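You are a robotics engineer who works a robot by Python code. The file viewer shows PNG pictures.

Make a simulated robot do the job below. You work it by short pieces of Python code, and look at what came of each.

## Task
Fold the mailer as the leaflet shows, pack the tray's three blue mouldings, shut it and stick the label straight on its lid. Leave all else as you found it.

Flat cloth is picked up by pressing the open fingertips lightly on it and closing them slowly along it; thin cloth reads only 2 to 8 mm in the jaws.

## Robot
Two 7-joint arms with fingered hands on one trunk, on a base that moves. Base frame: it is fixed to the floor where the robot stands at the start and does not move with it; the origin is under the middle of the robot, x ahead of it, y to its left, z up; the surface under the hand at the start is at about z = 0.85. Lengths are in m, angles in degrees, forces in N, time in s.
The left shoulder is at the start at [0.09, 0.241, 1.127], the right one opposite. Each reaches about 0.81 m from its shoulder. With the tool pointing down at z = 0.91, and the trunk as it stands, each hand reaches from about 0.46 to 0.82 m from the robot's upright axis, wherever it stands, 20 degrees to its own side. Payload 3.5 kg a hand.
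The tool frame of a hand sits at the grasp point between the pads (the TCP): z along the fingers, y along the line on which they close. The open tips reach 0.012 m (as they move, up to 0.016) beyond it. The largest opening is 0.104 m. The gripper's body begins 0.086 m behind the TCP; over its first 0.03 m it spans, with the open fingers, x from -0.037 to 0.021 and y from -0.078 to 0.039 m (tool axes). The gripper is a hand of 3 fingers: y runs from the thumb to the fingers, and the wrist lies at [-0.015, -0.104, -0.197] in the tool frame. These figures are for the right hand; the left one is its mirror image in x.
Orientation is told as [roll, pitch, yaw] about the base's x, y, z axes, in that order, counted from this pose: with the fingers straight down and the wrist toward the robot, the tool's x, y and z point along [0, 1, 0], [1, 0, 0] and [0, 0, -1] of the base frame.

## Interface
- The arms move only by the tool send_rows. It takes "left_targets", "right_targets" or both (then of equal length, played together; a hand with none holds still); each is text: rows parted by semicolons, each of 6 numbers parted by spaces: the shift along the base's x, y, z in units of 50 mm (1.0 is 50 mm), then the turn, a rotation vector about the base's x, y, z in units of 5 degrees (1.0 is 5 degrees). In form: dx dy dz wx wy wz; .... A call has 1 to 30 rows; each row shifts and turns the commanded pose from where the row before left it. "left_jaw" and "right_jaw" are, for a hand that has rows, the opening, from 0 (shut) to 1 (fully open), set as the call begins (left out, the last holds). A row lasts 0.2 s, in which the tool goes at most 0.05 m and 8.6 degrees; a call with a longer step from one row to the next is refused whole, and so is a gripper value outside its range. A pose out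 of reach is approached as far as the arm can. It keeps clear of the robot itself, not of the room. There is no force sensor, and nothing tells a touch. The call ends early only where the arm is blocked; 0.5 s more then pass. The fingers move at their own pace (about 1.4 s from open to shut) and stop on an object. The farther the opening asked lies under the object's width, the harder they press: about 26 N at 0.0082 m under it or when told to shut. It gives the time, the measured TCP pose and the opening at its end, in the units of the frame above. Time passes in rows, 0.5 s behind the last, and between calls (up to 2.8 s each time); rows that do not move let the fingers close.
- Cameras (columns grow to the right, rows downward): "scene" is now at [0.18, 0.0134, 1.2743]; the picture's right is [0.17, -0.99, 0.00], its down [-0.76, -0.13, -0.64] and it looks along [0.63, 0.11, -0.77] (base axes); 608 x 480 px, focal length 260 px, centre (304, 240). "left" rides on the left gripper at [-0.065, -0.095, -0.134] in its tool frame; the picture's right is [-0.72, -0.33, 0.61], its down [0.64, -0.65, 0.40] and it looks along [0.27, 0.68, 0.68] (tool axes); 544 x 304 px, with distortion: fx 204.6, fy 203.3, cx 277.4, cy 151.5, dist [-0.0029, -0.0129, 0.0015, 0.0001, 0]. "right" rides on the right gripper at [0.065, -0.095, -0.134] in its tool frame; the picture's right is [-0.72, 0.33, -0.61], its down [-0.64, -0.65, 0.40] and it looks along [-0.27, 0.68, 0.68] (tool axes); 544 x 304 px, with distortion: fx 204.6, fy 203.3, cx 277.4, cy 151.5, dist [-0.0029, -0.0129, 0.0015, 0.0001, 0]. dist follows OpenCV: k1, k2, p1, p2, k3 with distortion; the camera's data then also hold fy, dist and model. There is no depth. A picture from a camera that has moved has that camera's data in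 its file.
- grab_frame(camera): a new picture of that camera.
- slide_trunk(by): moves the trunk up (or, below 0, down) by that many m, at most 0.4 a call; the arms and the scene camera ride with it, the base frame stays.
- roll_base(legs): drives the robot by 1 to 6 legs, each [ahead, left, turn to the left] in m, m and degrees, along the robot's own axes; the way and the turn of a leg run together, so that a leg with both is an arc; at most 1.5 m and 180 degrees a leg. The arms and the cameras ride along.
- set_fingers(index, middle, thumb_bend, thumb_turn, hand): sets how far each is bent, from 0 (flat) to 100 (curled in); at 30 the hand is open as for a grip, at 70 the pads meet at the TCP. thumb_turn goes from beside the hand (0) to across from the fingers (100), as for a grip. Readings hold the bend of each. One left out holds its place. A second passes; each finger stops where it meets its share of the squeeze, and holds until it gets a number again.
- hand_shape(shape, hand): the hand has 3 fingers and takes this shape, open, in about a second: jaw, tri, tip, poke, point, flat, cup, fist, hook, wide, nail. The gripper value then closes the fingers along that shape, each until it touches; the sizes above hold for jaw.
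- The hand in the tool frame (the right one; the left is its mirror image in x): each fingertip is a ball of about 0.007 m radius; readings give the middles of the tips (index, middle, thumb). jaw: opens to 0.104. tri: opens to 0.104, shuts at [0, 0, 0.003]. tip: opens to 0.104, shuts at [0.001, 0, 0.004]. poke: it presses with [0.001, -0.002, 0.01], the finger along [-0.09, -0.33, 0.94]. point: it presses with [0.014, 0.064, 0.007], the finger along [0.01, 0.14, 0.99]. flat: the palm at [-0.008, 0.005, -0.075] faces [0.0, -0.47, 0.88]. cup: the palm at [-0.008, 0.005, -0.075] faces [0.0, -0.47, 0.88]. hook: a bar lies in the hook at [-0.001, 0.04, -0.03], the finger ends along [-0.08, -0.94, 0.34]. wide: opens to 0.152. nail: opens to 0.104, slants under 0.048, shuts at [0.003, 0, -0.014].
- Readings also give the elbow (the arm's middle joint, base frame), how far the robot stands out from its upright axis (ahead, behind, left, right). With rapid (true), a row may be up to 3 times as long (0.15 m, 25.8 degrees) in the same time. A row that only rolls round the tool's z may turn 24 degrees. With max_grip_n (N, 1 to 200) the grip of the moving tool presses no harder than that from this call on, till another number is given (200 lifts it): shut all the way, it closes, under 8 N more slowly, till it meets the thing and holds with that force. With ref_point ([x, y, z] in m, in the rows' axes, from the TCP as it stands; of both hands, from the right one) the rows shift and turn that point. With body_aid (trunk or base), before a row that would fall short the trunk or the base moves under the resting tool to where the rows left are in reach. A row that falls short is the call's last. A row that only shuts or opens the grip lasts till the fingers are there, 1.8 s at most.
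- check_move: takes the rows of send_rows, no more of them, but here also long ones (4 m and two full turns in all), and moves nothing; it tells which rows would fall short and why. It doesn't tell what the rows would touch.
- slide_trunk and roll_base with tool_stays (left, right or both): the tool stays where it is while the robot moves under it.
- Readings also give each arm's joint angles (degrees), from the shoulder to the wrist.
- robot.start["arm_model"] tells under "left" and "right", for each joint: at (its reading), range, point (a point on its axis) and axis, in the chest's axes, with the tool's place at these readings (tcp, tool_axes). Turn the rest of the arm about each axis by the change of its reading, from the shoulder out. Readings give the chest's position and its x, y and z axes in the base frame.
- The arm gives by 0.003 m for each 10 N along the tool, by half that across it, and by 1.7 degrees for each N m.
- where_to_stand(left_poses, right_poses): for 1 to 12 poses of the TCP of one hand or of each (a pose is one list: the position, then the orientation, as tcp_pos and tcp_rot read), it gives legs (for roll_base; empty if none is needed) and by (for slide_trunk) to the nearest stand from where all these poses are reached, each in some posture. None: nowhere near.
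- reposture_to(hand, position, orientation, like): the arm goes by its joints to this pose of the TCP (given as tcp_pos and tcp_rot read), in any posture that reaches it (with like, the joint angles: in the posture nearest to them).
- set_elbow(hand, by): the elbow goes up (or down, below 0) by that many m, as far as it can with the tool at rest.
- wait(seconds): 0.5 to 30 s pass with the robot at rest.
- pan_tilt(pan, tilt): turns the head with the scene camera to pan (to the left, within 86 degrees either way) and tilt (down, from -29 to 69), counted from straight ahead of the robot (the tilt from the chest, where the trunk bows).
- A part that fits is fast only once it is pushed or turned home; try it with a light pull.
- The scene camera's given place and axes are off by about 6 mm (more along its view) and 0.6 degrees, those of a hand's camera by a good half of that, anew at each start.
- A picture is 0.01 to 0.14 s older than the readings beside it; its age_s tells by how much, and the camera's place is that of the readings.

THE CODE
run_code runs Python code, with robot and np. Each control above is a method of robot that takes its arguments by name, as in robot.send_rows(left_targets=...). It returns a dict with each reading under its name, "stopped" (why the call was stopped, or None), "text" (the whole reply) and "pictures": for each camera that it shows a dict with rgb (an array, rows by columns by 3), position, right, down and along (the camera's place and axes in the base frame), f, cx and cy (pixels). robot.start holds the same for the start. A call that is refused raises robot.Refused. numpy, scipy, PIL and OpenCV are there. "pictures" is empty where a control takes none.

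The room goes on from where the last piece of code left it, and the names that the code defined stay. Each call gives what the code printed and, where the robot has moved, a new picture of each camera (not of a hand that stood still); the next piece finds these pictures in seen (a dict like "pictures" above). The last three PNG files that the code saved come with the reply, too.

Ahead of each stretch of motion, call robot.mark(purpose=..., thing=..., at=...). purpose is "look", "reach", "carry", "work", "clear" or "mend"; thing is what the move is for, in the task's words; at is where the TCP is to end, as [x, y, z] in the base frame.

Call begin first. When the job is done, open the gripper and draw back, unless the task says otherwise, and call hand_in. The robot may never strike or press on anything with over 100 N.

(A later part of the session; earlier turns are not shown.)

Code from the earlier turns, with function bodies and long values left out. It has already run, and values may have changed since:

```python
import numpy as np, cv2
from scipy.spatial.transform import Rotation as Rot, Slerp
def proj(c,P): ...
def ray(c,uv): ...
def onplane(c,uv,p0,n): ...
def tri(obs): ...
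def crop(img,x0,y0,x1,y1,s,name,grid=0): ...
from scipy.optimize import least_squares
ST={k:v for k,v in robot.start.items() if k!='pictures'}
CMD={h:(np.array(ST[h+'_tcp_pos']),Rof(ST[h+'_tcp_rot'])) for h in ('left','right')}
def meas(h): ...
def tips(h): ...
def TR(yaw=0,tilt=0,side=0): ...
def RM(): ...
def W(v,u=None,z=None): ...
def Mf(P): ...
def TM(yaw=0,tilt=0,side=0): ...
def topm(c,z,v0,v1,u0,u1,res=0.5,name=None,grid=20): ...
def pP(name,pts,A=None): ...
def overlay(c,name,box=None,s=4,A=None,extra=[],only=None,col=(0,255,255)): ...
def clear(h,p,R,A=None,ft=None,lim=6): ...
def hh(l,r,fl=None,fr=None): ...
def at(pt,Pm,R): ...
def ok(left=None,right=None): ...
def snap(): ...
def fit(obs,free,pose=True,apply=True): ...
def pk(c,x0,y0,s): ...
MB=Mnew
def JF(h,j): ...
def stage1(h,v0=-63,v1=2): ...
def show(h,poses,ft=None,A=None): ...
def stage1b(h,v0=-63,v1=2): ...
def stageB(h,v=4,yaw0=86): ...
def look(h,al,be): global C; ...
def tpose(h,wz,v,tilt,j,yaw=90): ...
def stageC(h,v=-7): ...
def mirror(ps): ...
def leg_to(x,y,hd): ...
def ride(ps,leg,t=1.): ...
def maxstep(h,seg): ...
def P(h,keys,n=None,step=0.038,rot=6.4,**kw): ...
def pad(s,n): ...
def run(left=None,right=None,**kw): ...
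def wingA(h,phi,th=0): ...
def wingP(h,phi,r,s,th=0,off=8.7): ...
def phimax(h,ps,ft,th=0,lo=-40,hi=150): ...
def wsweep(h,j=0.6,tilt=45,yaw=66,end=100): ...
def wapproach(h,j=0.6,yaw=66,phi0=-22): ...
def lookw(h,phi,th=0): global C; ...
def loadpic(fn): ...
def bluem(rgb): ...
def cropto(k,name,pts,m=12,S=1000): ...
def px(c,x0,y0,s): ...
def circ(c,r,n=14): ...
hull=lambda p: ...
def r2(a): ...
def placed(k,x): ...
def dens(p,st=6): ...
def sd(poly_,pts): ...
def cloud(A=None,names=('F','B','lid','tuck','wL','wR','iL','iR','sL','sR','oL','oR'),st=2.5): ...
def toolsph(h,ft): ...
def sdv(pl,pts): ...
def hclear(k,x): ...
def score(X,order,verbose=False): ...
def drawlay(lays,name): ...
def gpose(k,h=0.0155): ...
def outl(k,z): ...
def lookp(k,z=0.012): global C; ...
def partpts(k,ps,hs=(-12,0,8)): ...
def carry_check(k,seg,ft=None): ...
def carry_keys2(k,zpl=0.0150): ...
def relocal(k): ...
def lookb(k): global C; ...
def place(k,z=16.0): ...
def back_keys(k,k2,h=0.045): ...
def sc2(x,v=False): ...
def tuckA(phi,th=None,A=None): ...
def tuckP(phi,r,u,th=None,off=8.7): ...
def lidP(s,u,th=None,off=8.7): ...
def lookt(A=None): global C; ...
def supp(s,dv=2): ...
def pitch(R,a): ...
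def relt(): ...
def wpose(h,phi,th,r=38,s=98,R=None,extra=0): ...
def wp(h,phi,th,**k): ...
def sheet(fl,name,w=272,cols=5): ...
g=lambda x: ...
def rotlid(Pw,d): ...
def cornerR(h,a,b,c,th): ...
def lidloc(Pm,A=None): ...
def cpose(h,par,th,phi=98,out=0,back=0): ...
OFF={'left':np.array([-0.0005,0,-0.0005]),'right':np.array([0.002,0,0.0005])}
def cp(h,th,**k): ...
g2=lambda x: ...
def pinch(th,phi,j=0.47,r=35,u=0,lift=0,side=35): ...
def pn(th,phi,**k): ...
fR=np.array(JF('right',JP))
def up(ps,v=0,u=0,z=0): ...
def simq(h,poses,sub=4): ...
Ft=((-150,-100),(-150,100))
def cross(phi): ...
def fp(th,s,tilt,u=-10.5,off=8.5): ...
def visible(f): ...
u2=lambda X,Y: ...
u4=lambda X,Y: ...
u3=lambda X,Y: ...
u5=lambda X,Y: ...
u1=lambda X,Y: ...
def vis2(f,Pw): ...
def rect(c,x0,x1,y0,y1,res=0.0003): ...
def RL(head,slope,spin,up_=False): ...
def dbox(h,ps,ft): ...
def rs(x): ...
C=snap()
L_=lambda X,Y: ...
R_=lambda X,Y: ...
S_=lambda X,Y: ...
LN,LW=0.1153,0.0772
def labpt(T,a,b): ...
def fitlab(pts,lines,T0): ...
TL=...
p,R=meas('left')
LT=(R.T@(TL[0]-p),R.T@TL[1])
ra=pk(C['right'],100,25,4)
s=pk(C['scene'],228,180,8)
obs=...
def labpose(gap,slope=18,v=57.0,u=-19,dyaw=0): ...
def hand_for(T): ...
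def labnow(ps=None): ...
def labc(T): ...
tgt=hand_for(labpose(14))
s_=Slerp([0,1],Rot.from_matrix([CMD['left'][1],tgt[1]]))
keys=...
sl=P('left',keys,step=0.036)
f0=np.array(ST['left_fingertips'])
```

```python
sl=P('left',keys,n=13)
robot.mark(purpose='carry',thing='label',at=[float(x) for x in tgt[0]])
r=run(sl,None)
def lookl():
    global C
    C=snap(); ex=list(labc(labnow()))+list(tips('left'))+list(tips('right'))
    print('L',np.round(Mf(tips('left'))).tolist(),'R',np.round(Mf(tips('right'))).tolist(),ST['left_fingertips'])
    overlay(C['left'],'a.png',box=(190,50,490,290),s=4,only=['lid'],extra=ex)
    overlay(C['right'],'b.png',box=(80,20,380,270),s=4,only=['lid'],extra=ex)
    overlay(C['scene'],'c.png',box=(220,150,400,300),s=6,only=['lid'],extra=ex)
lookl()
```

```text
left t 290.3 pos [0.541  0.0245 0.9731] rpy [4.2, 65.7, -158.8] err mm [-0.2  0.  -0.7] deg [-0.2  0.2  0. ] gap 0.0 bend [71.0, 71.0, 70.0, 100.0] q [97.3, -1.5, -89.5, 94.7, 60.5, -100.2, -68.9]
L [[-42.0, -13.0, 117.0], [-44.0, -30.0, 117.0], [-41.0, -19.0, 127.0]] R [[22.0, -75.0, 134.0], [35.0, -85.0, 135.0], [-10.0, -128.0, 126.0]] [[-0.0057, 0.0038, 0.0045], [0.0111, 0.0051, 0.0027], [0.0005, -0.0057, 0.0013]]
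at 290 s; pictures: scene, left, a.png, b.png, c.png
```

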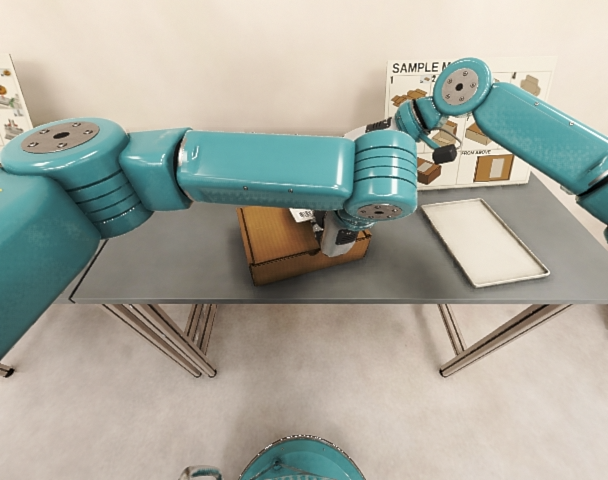

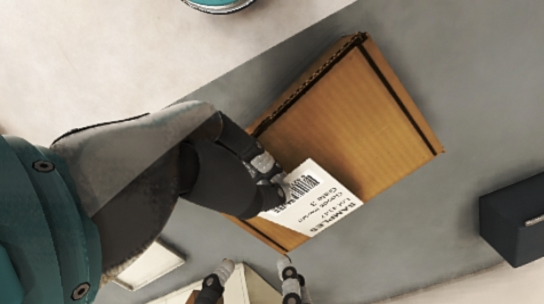

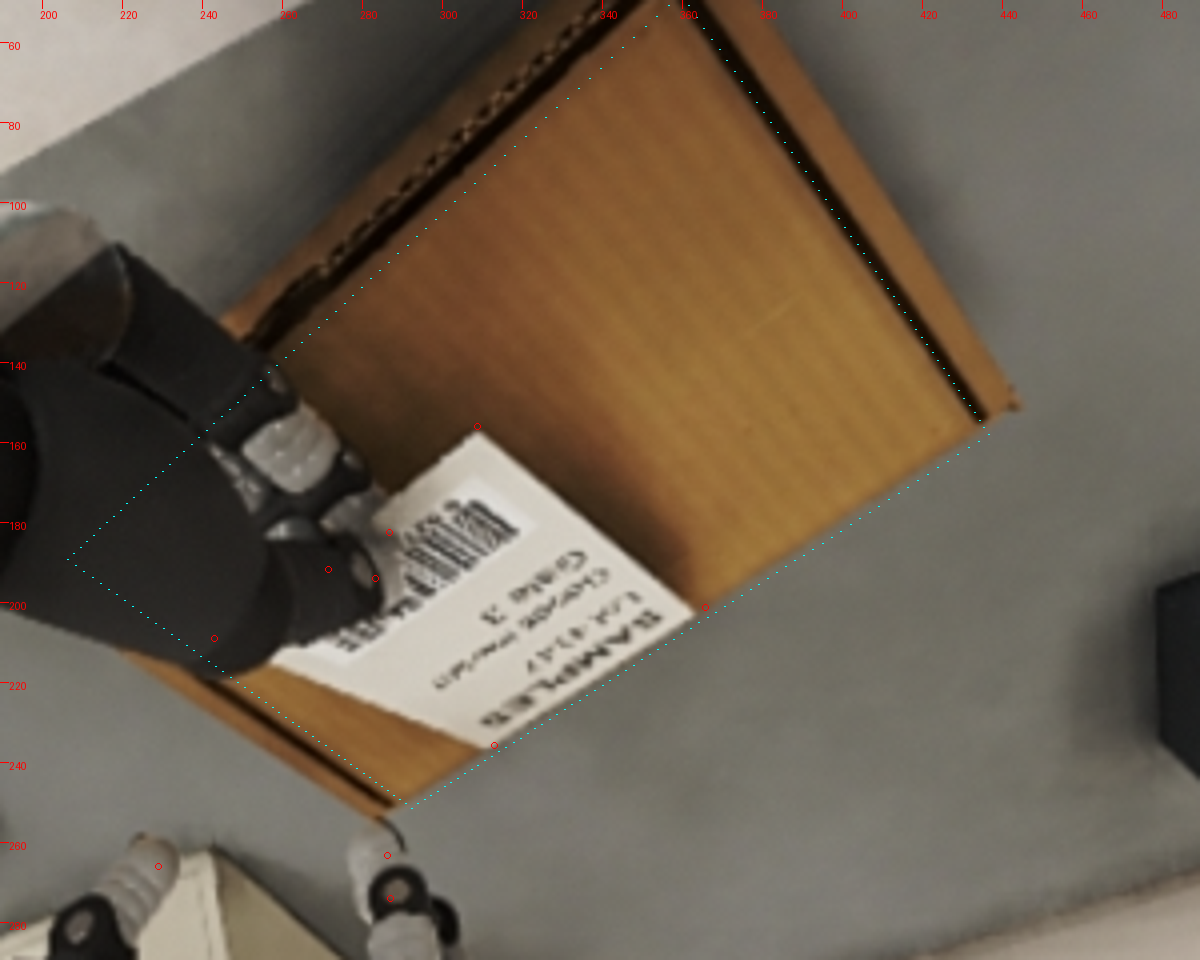

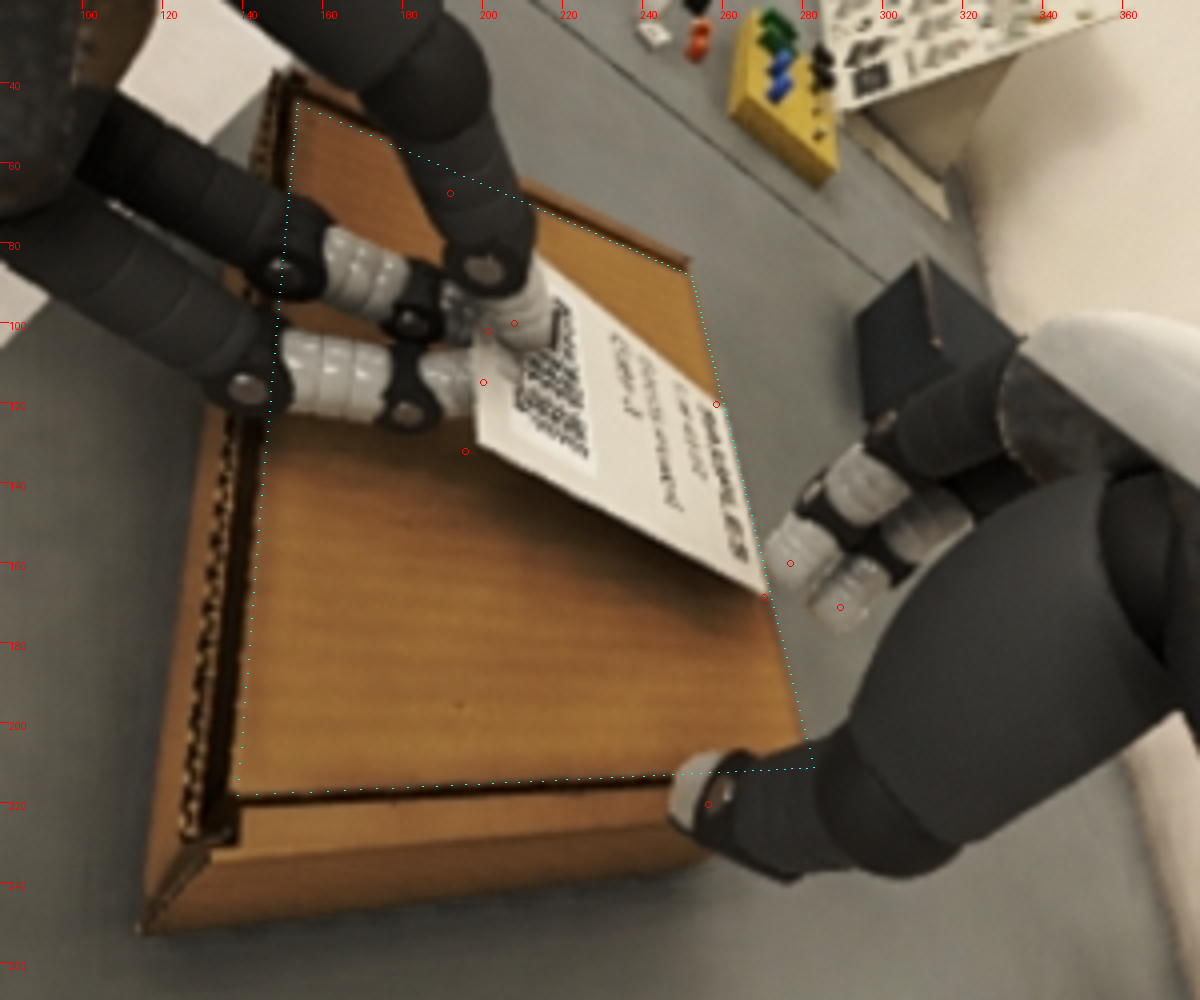

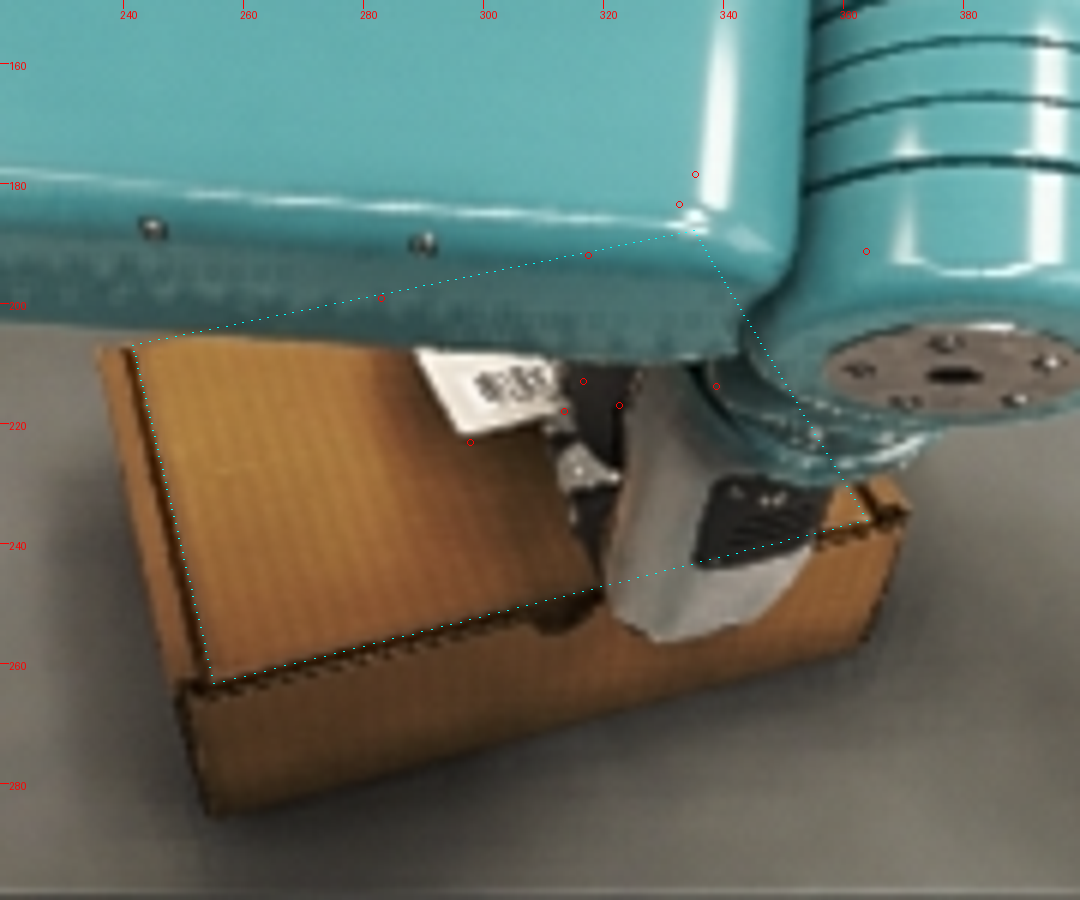

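```python
L_=lambda c,X,Y:(c,np.array((190+X/4-.5,50+Y/4-.5))); R_=lambda X,Y:(C['right'],np.array((80+X/4-.5,20+Y/4-.5))); S_=lambda X,Y:(C['scene'],np.array((220+X/6-.5,150+Y/6-.5)))
def shiftcam(c,x):
    c=dict(c); Rr=Rot.from_rotvec(x[3:],degrees=True).as_matrix(); c['position']=np.array(c['position'])+x[:3]/1000
    for k in ('right','down','along'): c[k]=Rr@np.array(c[k])
    return c
lp=lambda s,u:W(pP('lid',[(s,u,0)])[0])
def lres(c,a,b,uv):
    n=np.cross(a-c['position'],b-c['position']); return c['f']*(n@ray(c,uv))/np.linalg.norm(n)
def rs(x):
    c=shiftcam(C['left'],x); r=list(proj(c,lp(151,107))-L_(c,980,428)[1])+list(proj(c,lp(151,-107))-L_(c,395,808)[1])
    r+=[lres(c,lp(151,107),lp(302,107),L_(c,688,6)[1]),lres(c,lp(151,-107),lp(302,-107),L_(c,222,680)[1]),lres(c,lp(302,-107),lp(302,107),L_(c,280,345)[1]),lres(c,lp(302,-107),lp(302,107),L_(c,620,38)[1])]
    return np.r_[r,x[:3]*0.25,x[3:]*1.0]
s_=least_squares(rs,np.zeros(6)); print(np.round(s_.x,2),np.round(s_.fun[:8],1)); cl=shiftcam(C['left'],s_.x)
T=fitlab([((0,1),L_(cl,478,430)),((1,1),L_(cl,699,613)),((1,-1),L_(cl,492,751)),((0,-1),R_(477,441)),((1,-1),R_(769,597)),((1,1),R_(722,408)),((0,1),S_(460,434))],
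 [(((0,-1),(1,-1)),L_(cl,272,662)),(((0,1),(1,1)),R_(540,256)),(((0,1),(0,-1)),R_(473,345)),(((0,1),(1,1)),S_(415,350)),(((0,1),(0,-1)),S_(540,414))],labnow())
print(np.round(Mf(labc(T)),1)); print(np.round(Rot.from_matrix(RM().T@T[1]).as_euler('ZYX',degrees=True),1))
print(np.round(Mf(labc(labnow())),1))
```

```text
[ 0.76 -1.2  -0.7   0.52 -0.52  0.57] [-0.3  1.2  1.2 -0.2 -0.1 -0.1  0.3  0.8]
res [ 1.2 -0.6 -0.1 -0.5 -1.5 -0.6  0.3  0.5  0.8 -0.   0.5 -0.7  0.8  0.  -0.6  0.4 -0.2 -0.1 -0.5]
[[-50.4  20.8 126.8]
 [ 59.   19.1  90.5]
 [ 58.2 -58.1  91.5]
 [-51.3 -56.4 127.8]]
[-0.9 18.3 -0.8]
[[-52.8  19.7 125.4]
 [ 56.7  19.6  89.4]
 [ 56.7 -57.6  89.6]
 [-52.8 -57.5 125.6]]
at 290 s; pictures: none, as the robot has not moved
```

```python
p,R=meas('left'); LT=(R.T@(T[0]-p),R.T@T[1])
errL=meas('left')[0]-CMD['left'][0]
def hl(gap,**k):
    p,R=hand_for(labpose(gap,**k)); return (p-errL,R)
sl=[hl(10),hl(5),hl(1),hl(-1.5)]
OFF['right']=np.array([0.0015,0.0003,0.0005])
def rp(v,u,z,yaw=55,tilt=-3,k=0):
    p,R=at(fR[k],(v,u,z),TM(yaw,tilt)); return (p+OFF['right'],R)
sr=P('right',[rp(44,-32,118,tilt=0),rp(46.8,-19,99)],n=5)+[rp(46.8,-19,92),rp(46.8,-19,88),rp(46.8,-19,86)]
print([hh(a,b,f0,fR) for a,b in zip(pad(sl,len(sr)),sr)])
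print(np.round(Mf(sr[-1][0]+fR@sr[-1][1].T)))
if min(hh(a,b,f0,fR)[0] for a,b in zip(pad(sl,len(sr)),sr))>12:
    robot.mark(purpose='carry',thing='label (set on the lid)',at=[float(x) for x in sl[-1][0]])
    r=run(sl,sr)
    lookl()
```

```text
[(57, 'wrist', 'cam'), (47, 'wrist', 'cam'), (39, 'wrist', 'cam'), (34, 'wrist', 'cam'), (29, 'wrist', 'cam'), (27, 'wrist', 'cam'), (25, 'wrist', 'cam'), (25, 'wrist', 'cam')]
[[ 48. -19.  86.]
 [ 62. -29.  86.]
 [ 18. -73.  91.]]
left t 292.3 pos [0.5394 0.0243 0.9566] rpy [3.1, 66.0, -159.3] err mm [-0.4  1.4 -0.7] deg [-0.3 -0.  -0.2] gap 0.0 bend [71.0, 71.0, 70.0, 100.0] q [95.8, -2.1, -91.2, 93.7, 59.1, -99.4, -68.2]
right t 292.3 pos [0.6256 0.0231 0.9443] rpy [-0.1, 2.4, 73.0] err mm [-0.4  0.9  1.9] deg [ 0.5 -0.3  0.1] gap 0.0466 bend [52.0, 52.0, 51.0, 100.0] q [89.5, 18.7, -74.7, 68.7, 91.7, -66.4, -27.1]
L [[-43.0, -13.0, 101.0], [-45.0, -30.0, 101.0], [-42.0, -19.0, 111.0]] R [[48.0, -19.0, 89.0], [62.0, -28.0, 89.0], [18.0, -72.0, 92.0]] [[-0.0057, 0.0038, 0.0045], [0.0111, 0.0051, 0.0027], [0.0005, -0.0057, 0.0013]]
at 292 s; pictures: scene, right, left, a.png, b.png, c.png
```

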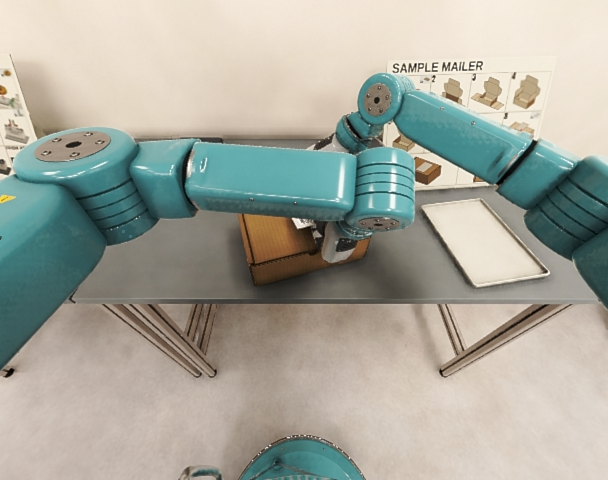

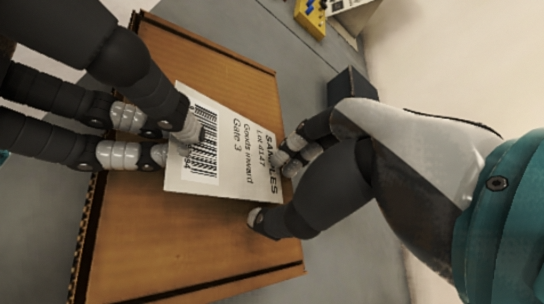

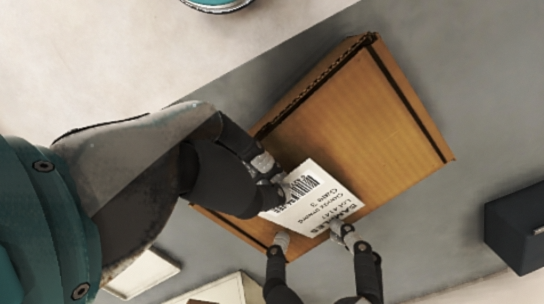

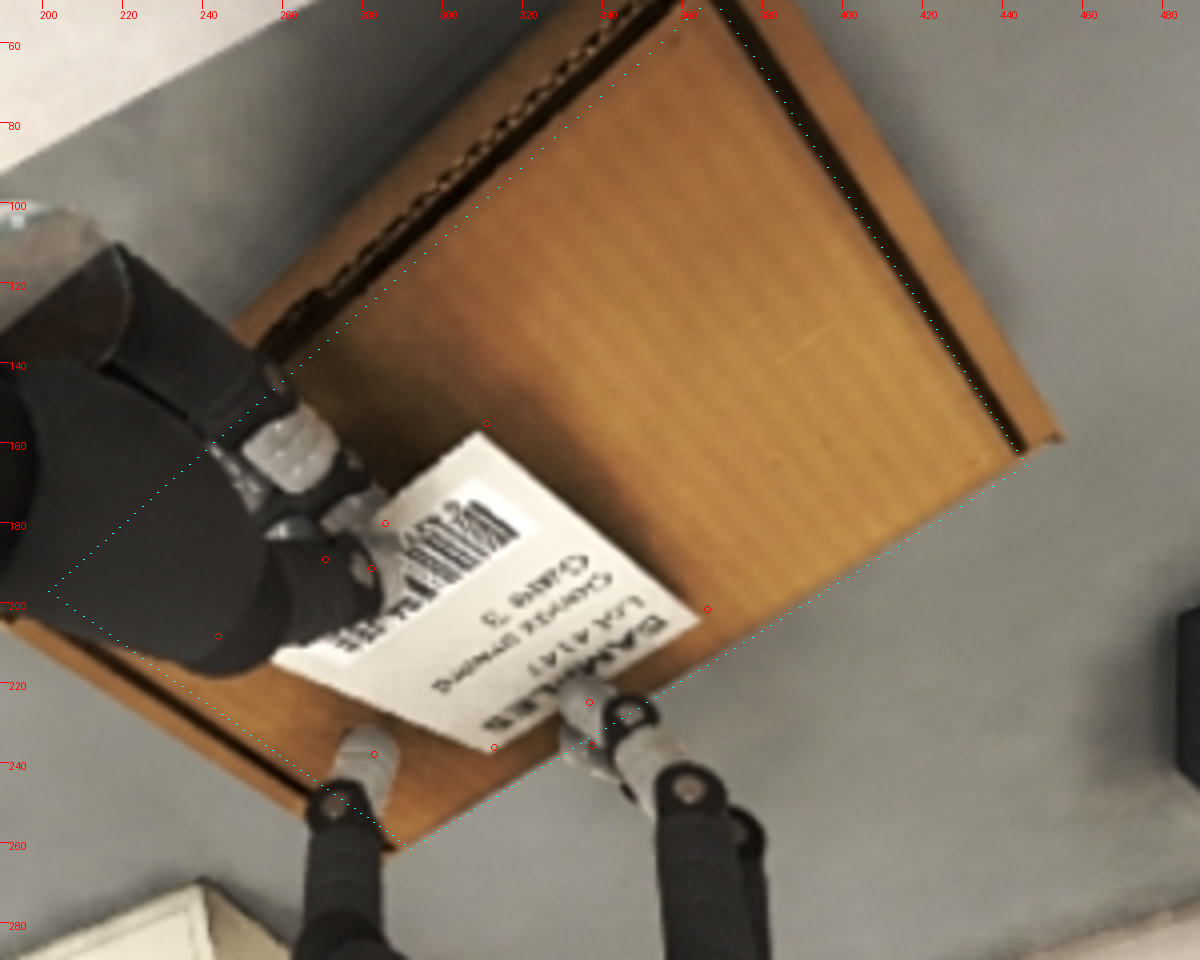

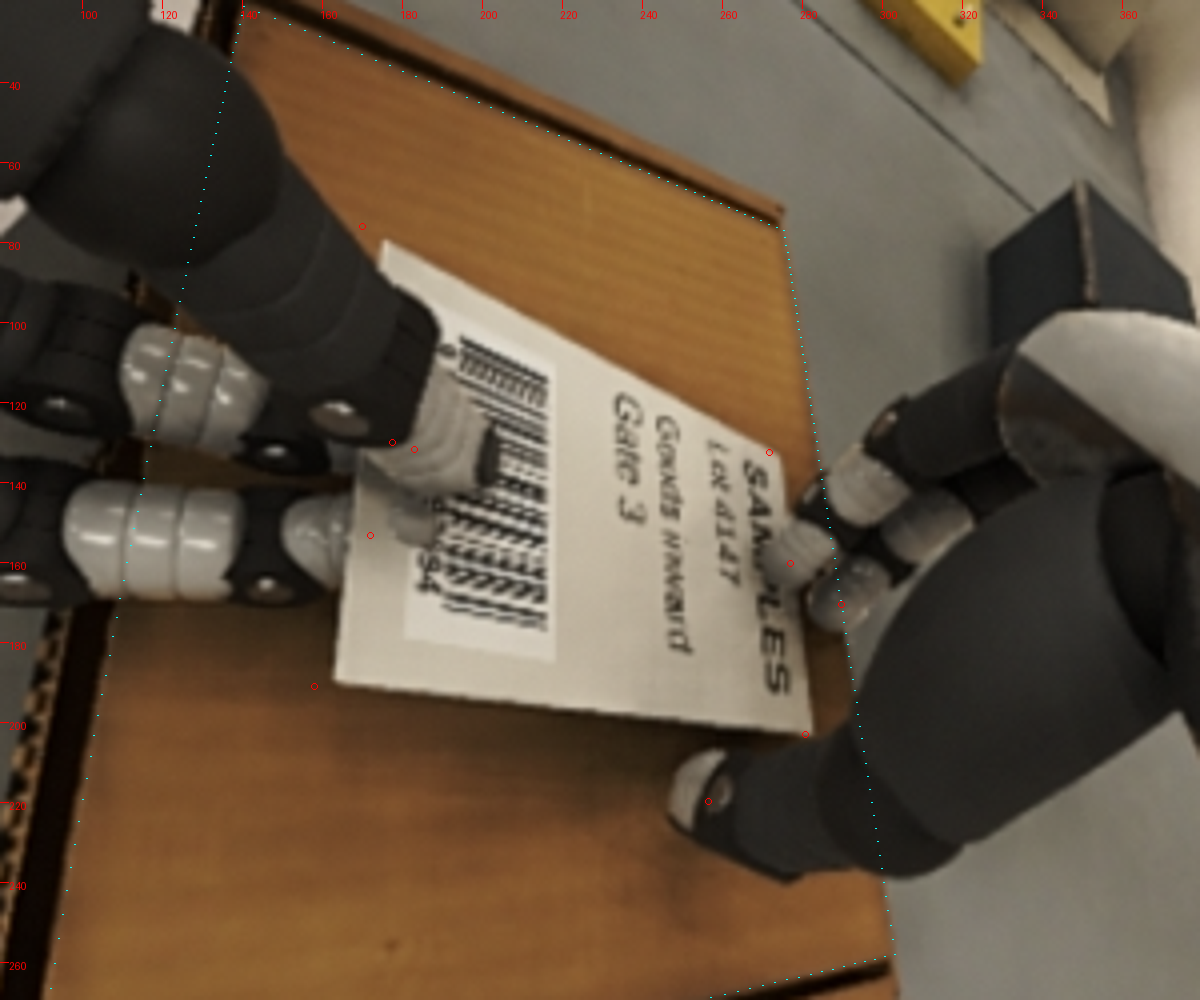

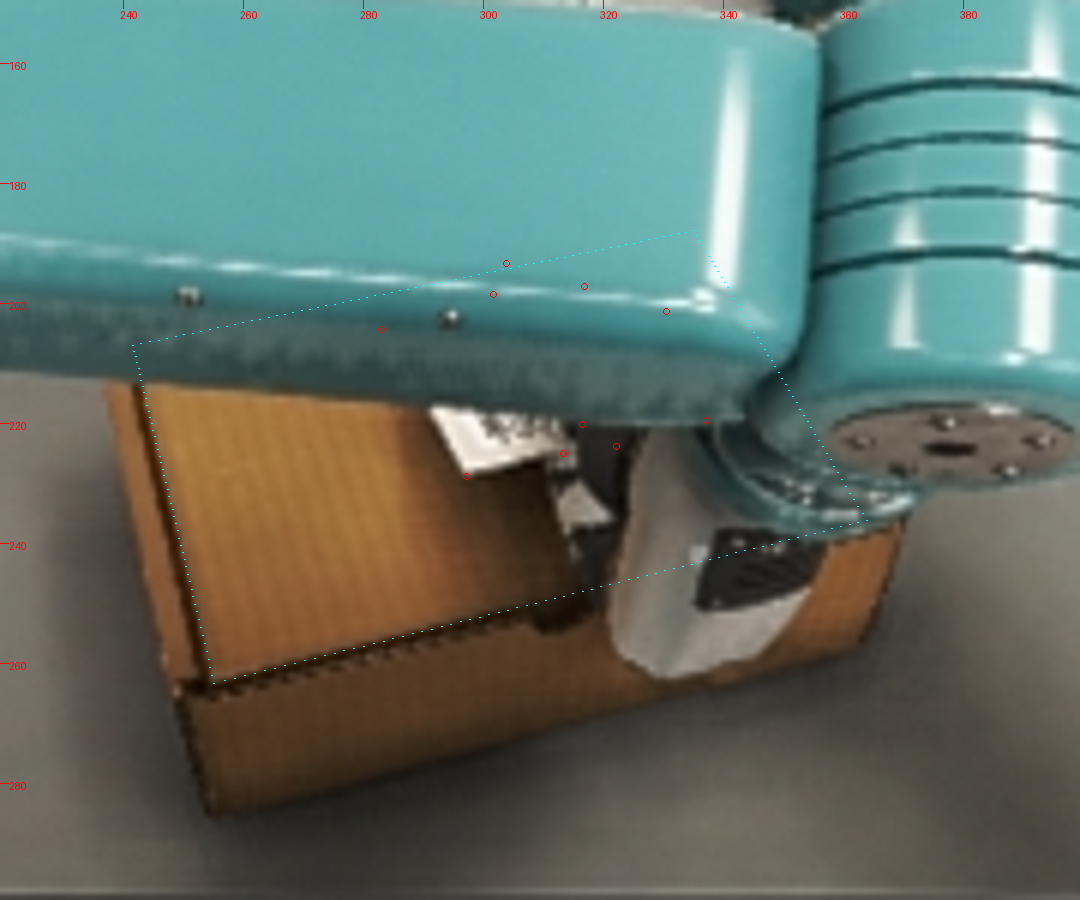

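```python
L_=lambda c,X,Y:(c,np.array((190+X/4-.5,50+Y/4-.5))); Rr_=lambda c,X,Y:(c,np.array((80+X/4-.5,20+Y/4-.5)))
def camfix(c0,pts,lines):
    def rs(x):
        c=shiftcam(c0,x); r=[]
        for q,uv in pts: r+=list(proj(c,lp(*q))-uv)
        for a,b,uv in lines: r.append(lres(c,lp(*a),lp(*b),uv))
        return np.r_[r,x[:3]*0.3,x[3:]*1.0]
    s=least_squares(rs,np.zeros(6)); print(np.round(s.x,2),np.round(s.fun[:-6],1)); return shiftcam(c0,s.x)
ul=lambda X,Y:L_(0,X,Y)[1]; ur=lambda X,Y:Rr_(0,X,Y)[1]
cl=camfix(C['left'],[((151,107),ul(1020,458)),((151,-107),ul(400,846))],[((151,107),(302,107),ul(722,10)),((151,-107),(302,-107),ul(130,675)),((302,-107),(302,107),ul(290,352)),((302,-107),(302,107),ul(650,32))])
cr=camfix(C['right'],[((151,107),ur(782,226)),((151,-107),ur(890,958)),((302,107),ur(240,6))],[((302,-107),(302,107),ur(100,640)),((302,-107),(302,107),ur(42,980)),((151,-107),(302,-107),ur(700,997))])
T=fitlab([((0,1),L_(cl,478,430)),((1,1),L_(cl,704,621)),((1,-1),L_(cl,494,754)),((0,-1),Rr_(cr,333,682)),((1,-1),Rr_(cr,815,733)),((1,1),Rr_(cr,780,455)),((0,1),Rr_(cr,384,238)),((0,1),S_(468,472))],[(((0,-1),(1,-1)),L_(cl,272,660))],labnow())
print(np.round(Mf(labc(T)),1)); print(np.round(Rot.from_matrix(RM().T@T[1]).as_euler('ZYX',degrees=True),1))
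print('right tips in label frame',np.round((tips('right')-T[0])@T[1]*1000,1))
print(np.round(Mf(onplane(cr,ur(790,555),T[0]+T[1][:,2]*0.007,T[1][:,2])),1), np.round(Mf(tri([(cr,ur(790,557)),(cl,ul(585,700))])[0]),1))
```

```text
[ 0.49  0.48 -3.55  0.58 -0.98  0.02] [-0.4  0.6  0.2  1.  -0.  -1.6 -0.2  0.8]
[ 0.59  0.46  2.47 -0.23  0.07  0.12] [ 0.5  1.2  0.3 -0.8 -0.4 -0.4 -0.3  0.4  0.3]
res [ 2.6 -0.3  0.8 -0.9 -0.5 -0.  -0.1  0.7  0.1  0.4  0.4 -0.  -0.7  0.1 -1.2 -0.3 -0.9]
[[-48.7  21.9 110. ]
 [ 61.6  20.5  76.7]
 [ 60.7 -56.7  76.9]
 [-49.7 -55.3 110.2]]
[-0.7 16.8 -0.1]
right tips in label frame [[ 99.3  -0.7   7.6]
 [112.3 -10.   12.2]
 [ 70.  -54.5   2. ]]
[ 51.5 -14.8  87. ] [ 48.2 -17.1  90.4]
at 292 s; pictures: none, as the robot has not moved
```

```python
robot.mark(purpose='clear',thing='label (let go on the lid)',at=[float(x) for x in up(CMD['left'],-36,0,0)[0]])
c0=CMD['left']
sl=[c0,c0,up(c0,-4,0,-1.5),up(c0,-11,0,-2.5),up(c0,-19,0,-2.5),up(c0,-28,0,-1),up(c0,-36,0,2)]
sr=[rp(46.8,-19,z) for z in (84.5,84,83.5,83,82.5,82,81.5)]
r=run(sl,sr,lj=0.15)
lookl()
```

```text
left t 294.2 pos [0.5066 0.0132 0.9611] rpy [3.4, 65.9, -159.2] err mm [1.  1.4 1.8] deg [-0.5  0.  -0.3] gap 0.0166 bend [63.0, 63.0, 63.0, 100.0] q [95.4, -4.5, -90.7, 98.0, 59.8, -103.2, -62.6]
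right t 294.2 pos [0.6243 0.0242 0.9389] rpy [-0.1, 2.4, 73.0] err mm [-1.7  2.   1. ] deg [ 0.5 -0.3  0.1] gap 0.0471 bend [52.0, 53.0, 51.0, 100.0] q [89.0, 18.6, -74.8, 68.7, 91.4, -65.9, -27.3]
L [[-83.0, -14.0, 95.0], [-83.0, -31.0, 94.0], [-71.0, -18.0, 124.0]] R [[47.0, -15.0, 84.0], [61.0, -27.0, 84.0], [17.0, -71.0, 87.0]] [[-0.0055, 0.0153, 0.0038], [0.0111, 0.0168, 0.0044], [-0.0005, -0.0162, 0.0033]]
at 294 s; pictures: scene, right, left, a.png, b.png, c.png
```

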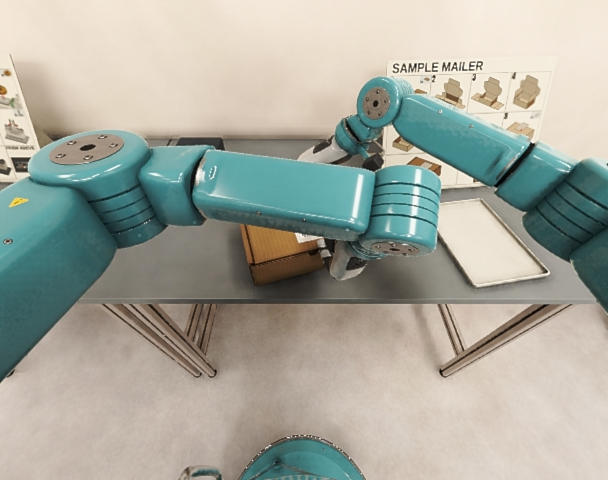

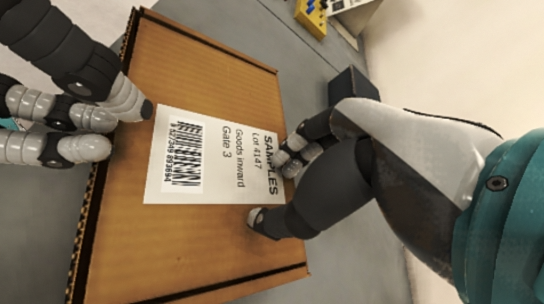

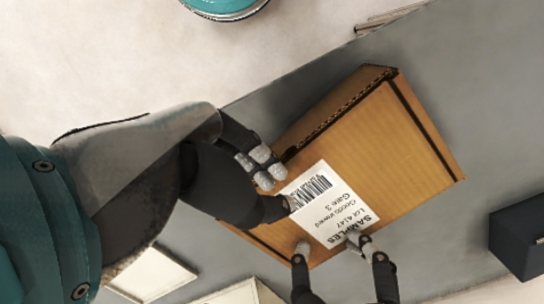

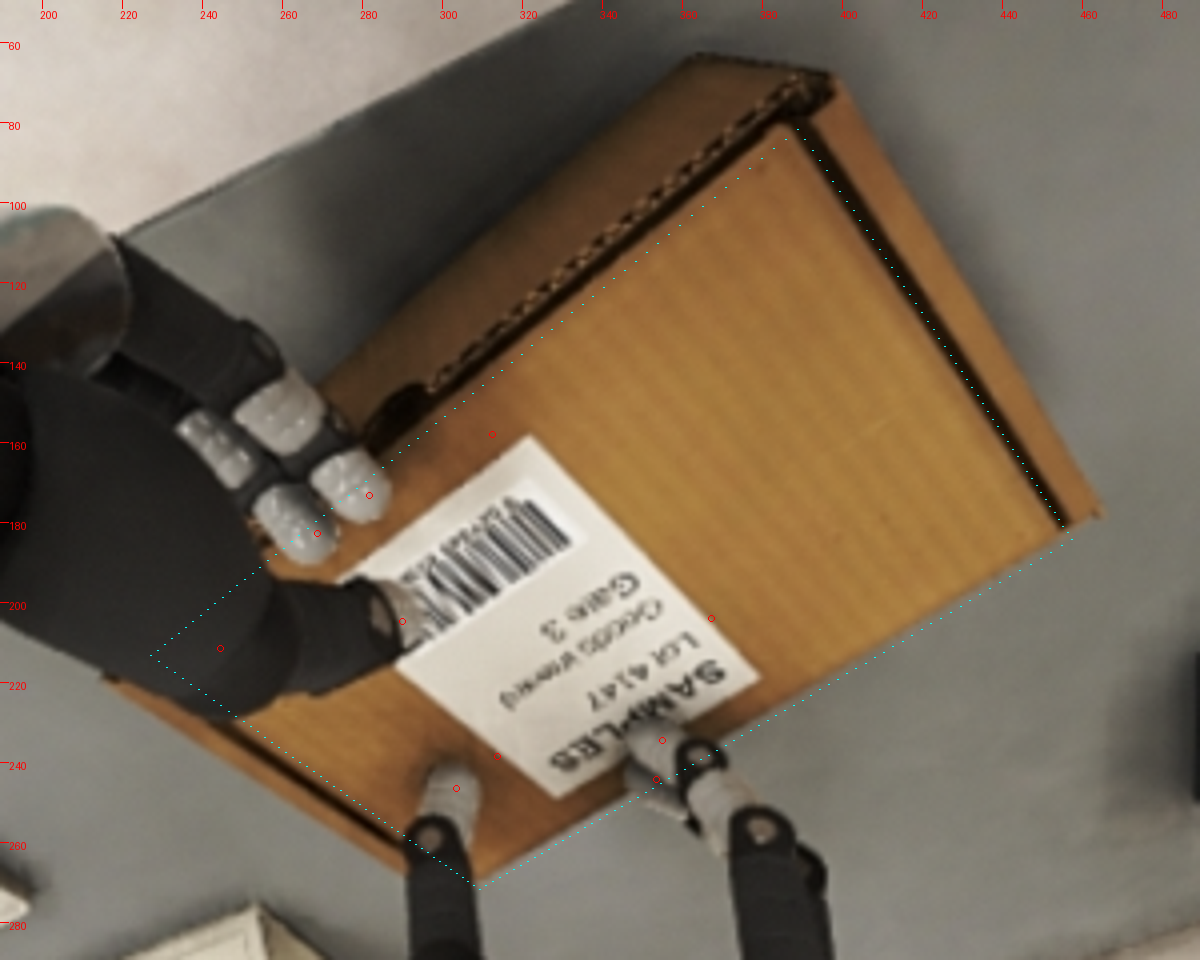

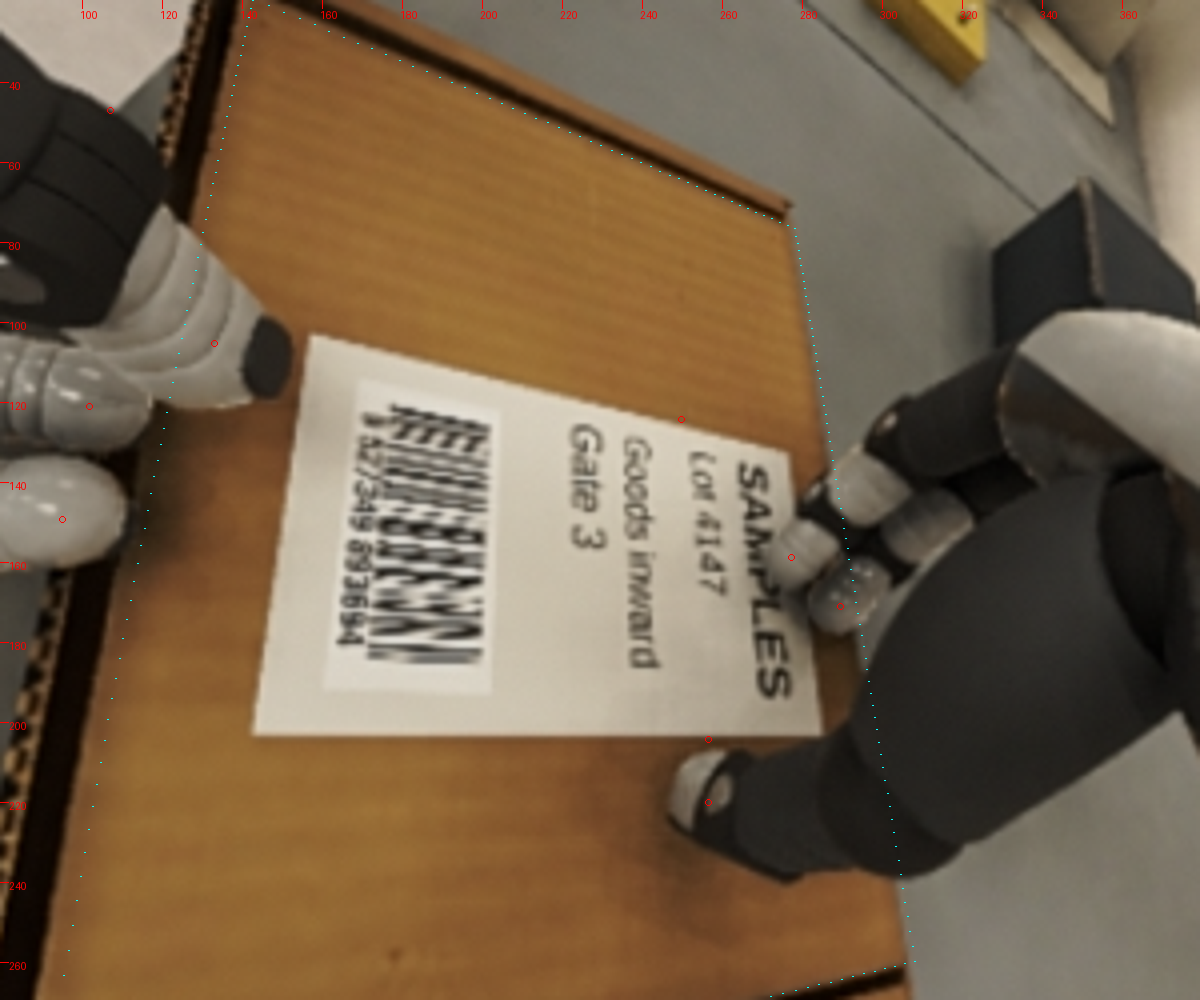

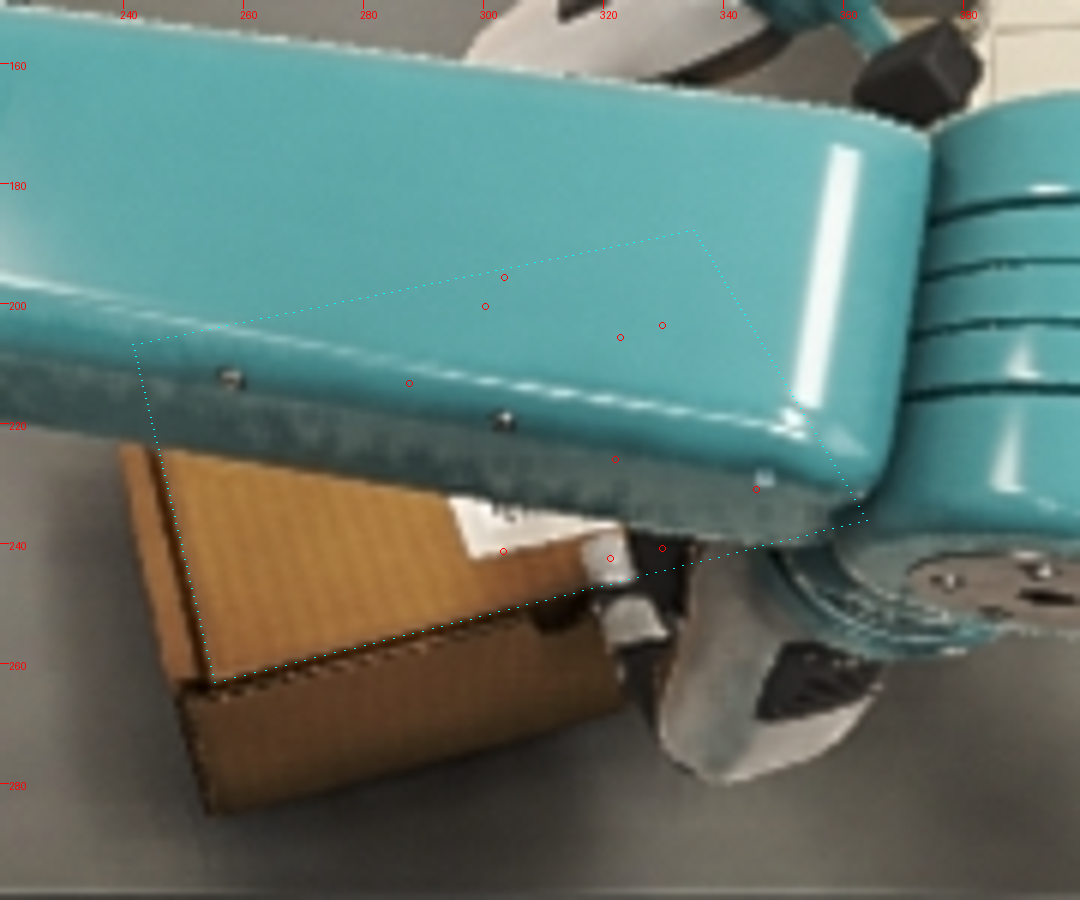

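```python
cl=camfix(C['left'],[((151,107),ul(1061,532)),((151,-107),ul(478,882)),((302,107),ul(788,124))],[((151,-107),(302,-107),ul(240,718)),((302,-107),(302,107),ul(400,438))])
cr=camfix(C['right'],[((151,107),ur(791,222)),((151,-107),ur(905,965))],[((302,-107),(302,107),ur(100,640)),((302,-107),(302,107),ur(200,195)),((151,107),(302,107),ur(300,18)),((302,-107),(302,107),ur(42,980))])
T=fitlab([((0,1),L_(cl,531,433)),((1,1),L_(cl,763,679)),((1,-1),L_(cl,555,800)),((0,-1),Rr_(cr,252,736)),((1,-1),Rr_(cr,824,736)),((1,1),Rr_(cr,789,452)),((0,1),Rr_(cr,309,333)),((0,1),S_(471,558))],[],labpose(0,slope=0))
print(np.round(Mf(labc(T)),1)); print(np.round(Rot.from_matrix(RM().T@T[1]).as_euler('ZYX',degrees=True),1))
LC=Mf(labc(T)).mean(0); print(LC)
J3=0.33; f3=np.array(JF('right',J3))
def dab(v,h,yaw=86):
    zs=np.interp(v,[-75,75],[73.2,77.2])+0.3
    R=pitch(TM(yaw,0.5),0); p,R=at([0,0,0.004],(v,LC[1],zs+7+h),R); return (p+np.array([0.001,-0.001,0]),R)
sr=P('right',[up(CMD['right'],0,0,9),dab(46,10)],n=6)
for i,v in enumerate((46,17,-12,-41)):
    if i: sr+=[dab(v+22,6),dab(v+3,5)]
    sr+=[dab(v,0),dab(v,-4),dab(v,-4)]
sr+=[dab(-41,8)]
rest_l=(np.array([0.50,0.30,1.03]),TR(-10,0)@np.eye(3))
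rest_l=(np.array([0.52,0.30,1.04]),RL(0,30,0,True))
sl=P('left',[up(CMD['left'],-4,14,14),(np.array([0.50,0.13,1.01]),Slerp([0,1],Rot.from_matrix([CMD['left'][1],rest_l[1]]))(0.45).as_matrix()),rest_l])
print(len(sl),len(sr),[hh(a,b,None,f3)[0] for a,b in zip(pad(sl,len(sr)),sr)])
print([clear('left',*ps,None,None,12) for ps in sl])
print(np.round(Mf(sr[6][0]+f3@sr[6][1].T)),np.round(Mf(sr[-2][0]+f3@sr[-2][1].T)))
simq('right',[sr[5],sr[-1]]); simq('left',sl); print(ok(pad(sl,len(sr)),sr))
```

```text
[-0.62  0.35  1.97  0.21 -0.45 -0.1 ] [ 0.2  0.  -0.5  0.1 -0.2 -0.4 -0.1 -0.6]
[ 0.77  1.39  2.1  -0.36 -0.22  0.02] [ 0.3  1.1  0.4 -0.6 -0.3  0.9 -0.3  0.3]
res [ 2.  -0.4  1.  -1.6  1.8 -0.3 -0.6  1.2  1.2  1.2  0.2  0.8 -0.2 -0.4 -0.1 -0.2]
[[-54.9  21.3  76. ]
 [ 60.3  19.5  77.1]
 [ 59.2 -57.6  78.6]
 [-56.1 -55.9  77.5]]
[-0.9 -0.5 -1.1]
[  2.1139 -18.1857  77.324 ]
9 25 [68, 88, 95, 103, 118, 137, 165, 189, 207, 205, 204, 205, 205, 205, 204, 205, 206, 207, 207, 206, 208, 210, 210, 210, 208]
[{}, {}, {}, {}, {}, {}, {}, {}, {}]
[[ 42.   5.  84.]
 [ 59.   4.  84.]
 [ 45. -45.  85.]] [[-45.   5.  78.]
 [-28.   4.  78.]
 [-42. -45.  78.]]
[ 92   1 -70  35 105 -84 -73] 0.0 [ 0.42 -0.17  1.13]
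[ 85  22 -71  79 103 -77 -51] 0.0 [ 0.4  -0.28  1.1 ]
[  97   -3  -89  102   62 -106  -61] 0.0 [0.41 0.25 1.14]
[  98    3  -87  108   64 -106  -63] 0.0001 [0.42 0.28 1.15]
[  99   11  -85  116   66 -106  -67] 0.0002 [0.42 0.32 1.16]
[  99   20  -83  123   68 -105  -72] 0.0 [0.41 0.37 1.16]
[ 100   30  -81  128   71 -103  -79] 0.0 [0.39 0.42 1.16]
[ 100   40  -78  131   73 -101  -88] 0.0 [0.36 0.46 1.17]
[100  48 -77 132  75 -98 -97] 0.0001 [0.34 0.5  1.17]
[ 100   55  -75  131   77  -96 -105] 0.0001 [0.31 0.52 1.17]
[ 100   59  -74  130   79  -94 -111] 0.0 [0.29 0.53 1.17]
True
at 294 s; pictures: scene
```

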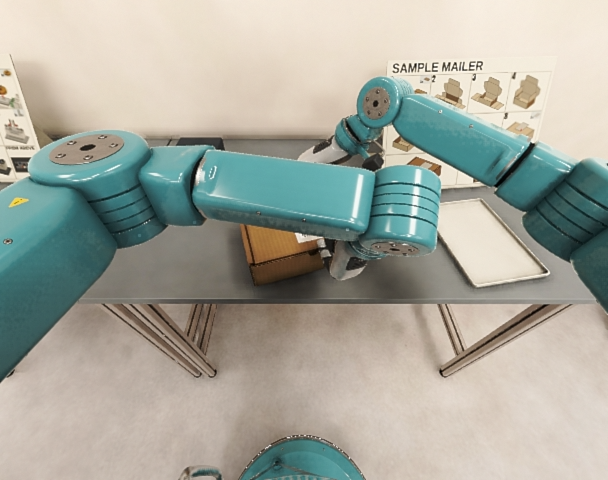

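```python
sr=P('right',[up(CMD['right'],0,0,10),dab(42,10)],n=9)
robot.mark(purpose='reach',thing='label (to press it down)',at=[float(x) for x in sr[-1][0]])
r=run(sl,sr)
C=snap()
s2=[]
for i,v in enumerate((42,14,-14,-42)):
    s2+=[dab(v+22,6),dab(v+3,5)] if i else [dab(v,6)]
    s2+=[dab(v,0),dab(v,-4),dab(v,-4)]
def labmeas(c,name=None):
    im=topm(c,76.3,-95,95,-135,135,res=0.25,name=name); gsc=im.astype(float)
    m=((gsc[...,2]/np.maximum(gsc[...,0],1))>0.72)&(gsc.sum(2)>400)
    m[:50]=0; m[-50:]=0; m[:,:400]=0; m[:,850:]=0
    m=cv2.morphologyEx(m.astype(np.uint8),cv2.MORPH_OPEN,np.ones((5,5)))
    cs,_=cv2.findContours(m,cv2.RETR_EXTERNAL,cv2.CHAIN_APPROX_NONE); c_=max(cs,key=cv2.contourArea); (x,y),(w,h),a=cv2.minAreaRect(c_)
    return round(95-y*0.25,1),round(135-x*0.25,1),round(w*0.25,1),round(h*0.25,1),round(a,1)
print(labmeas(C['right'],'a.png'))
```

```text
left t 296.5 pos [0.5202 0.3023 1.0409] rpy [0.7, 59.7, -179.5] err mm [0.2 2.3 0.9] deg [-0.4  0.3 -0.1] gap 0.0163 bend [63.0, 64.0, 63.0, 100.0] q [107.6, 60.1, -84.2, 129.8, 80.2, -89.0, -110.6]
right t 296.5 pos [0.6225 0.0517 0.9462] rpy [-0.1, -0.6, 104.0] err mm [-1.3  1.  -1.7] deg [ 0.1 -0.1  0.1] gap 0.046 bend [52.0, 52.0, 51.0, 100.0] q [90.8, 2.2, -68.4, 37.2, 103.5, -83.4, -71.9]
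(1.6, -10.1, 90.9, 113.5, 0.4)
at 296 s; pictures: scene, right, left, a.png
```

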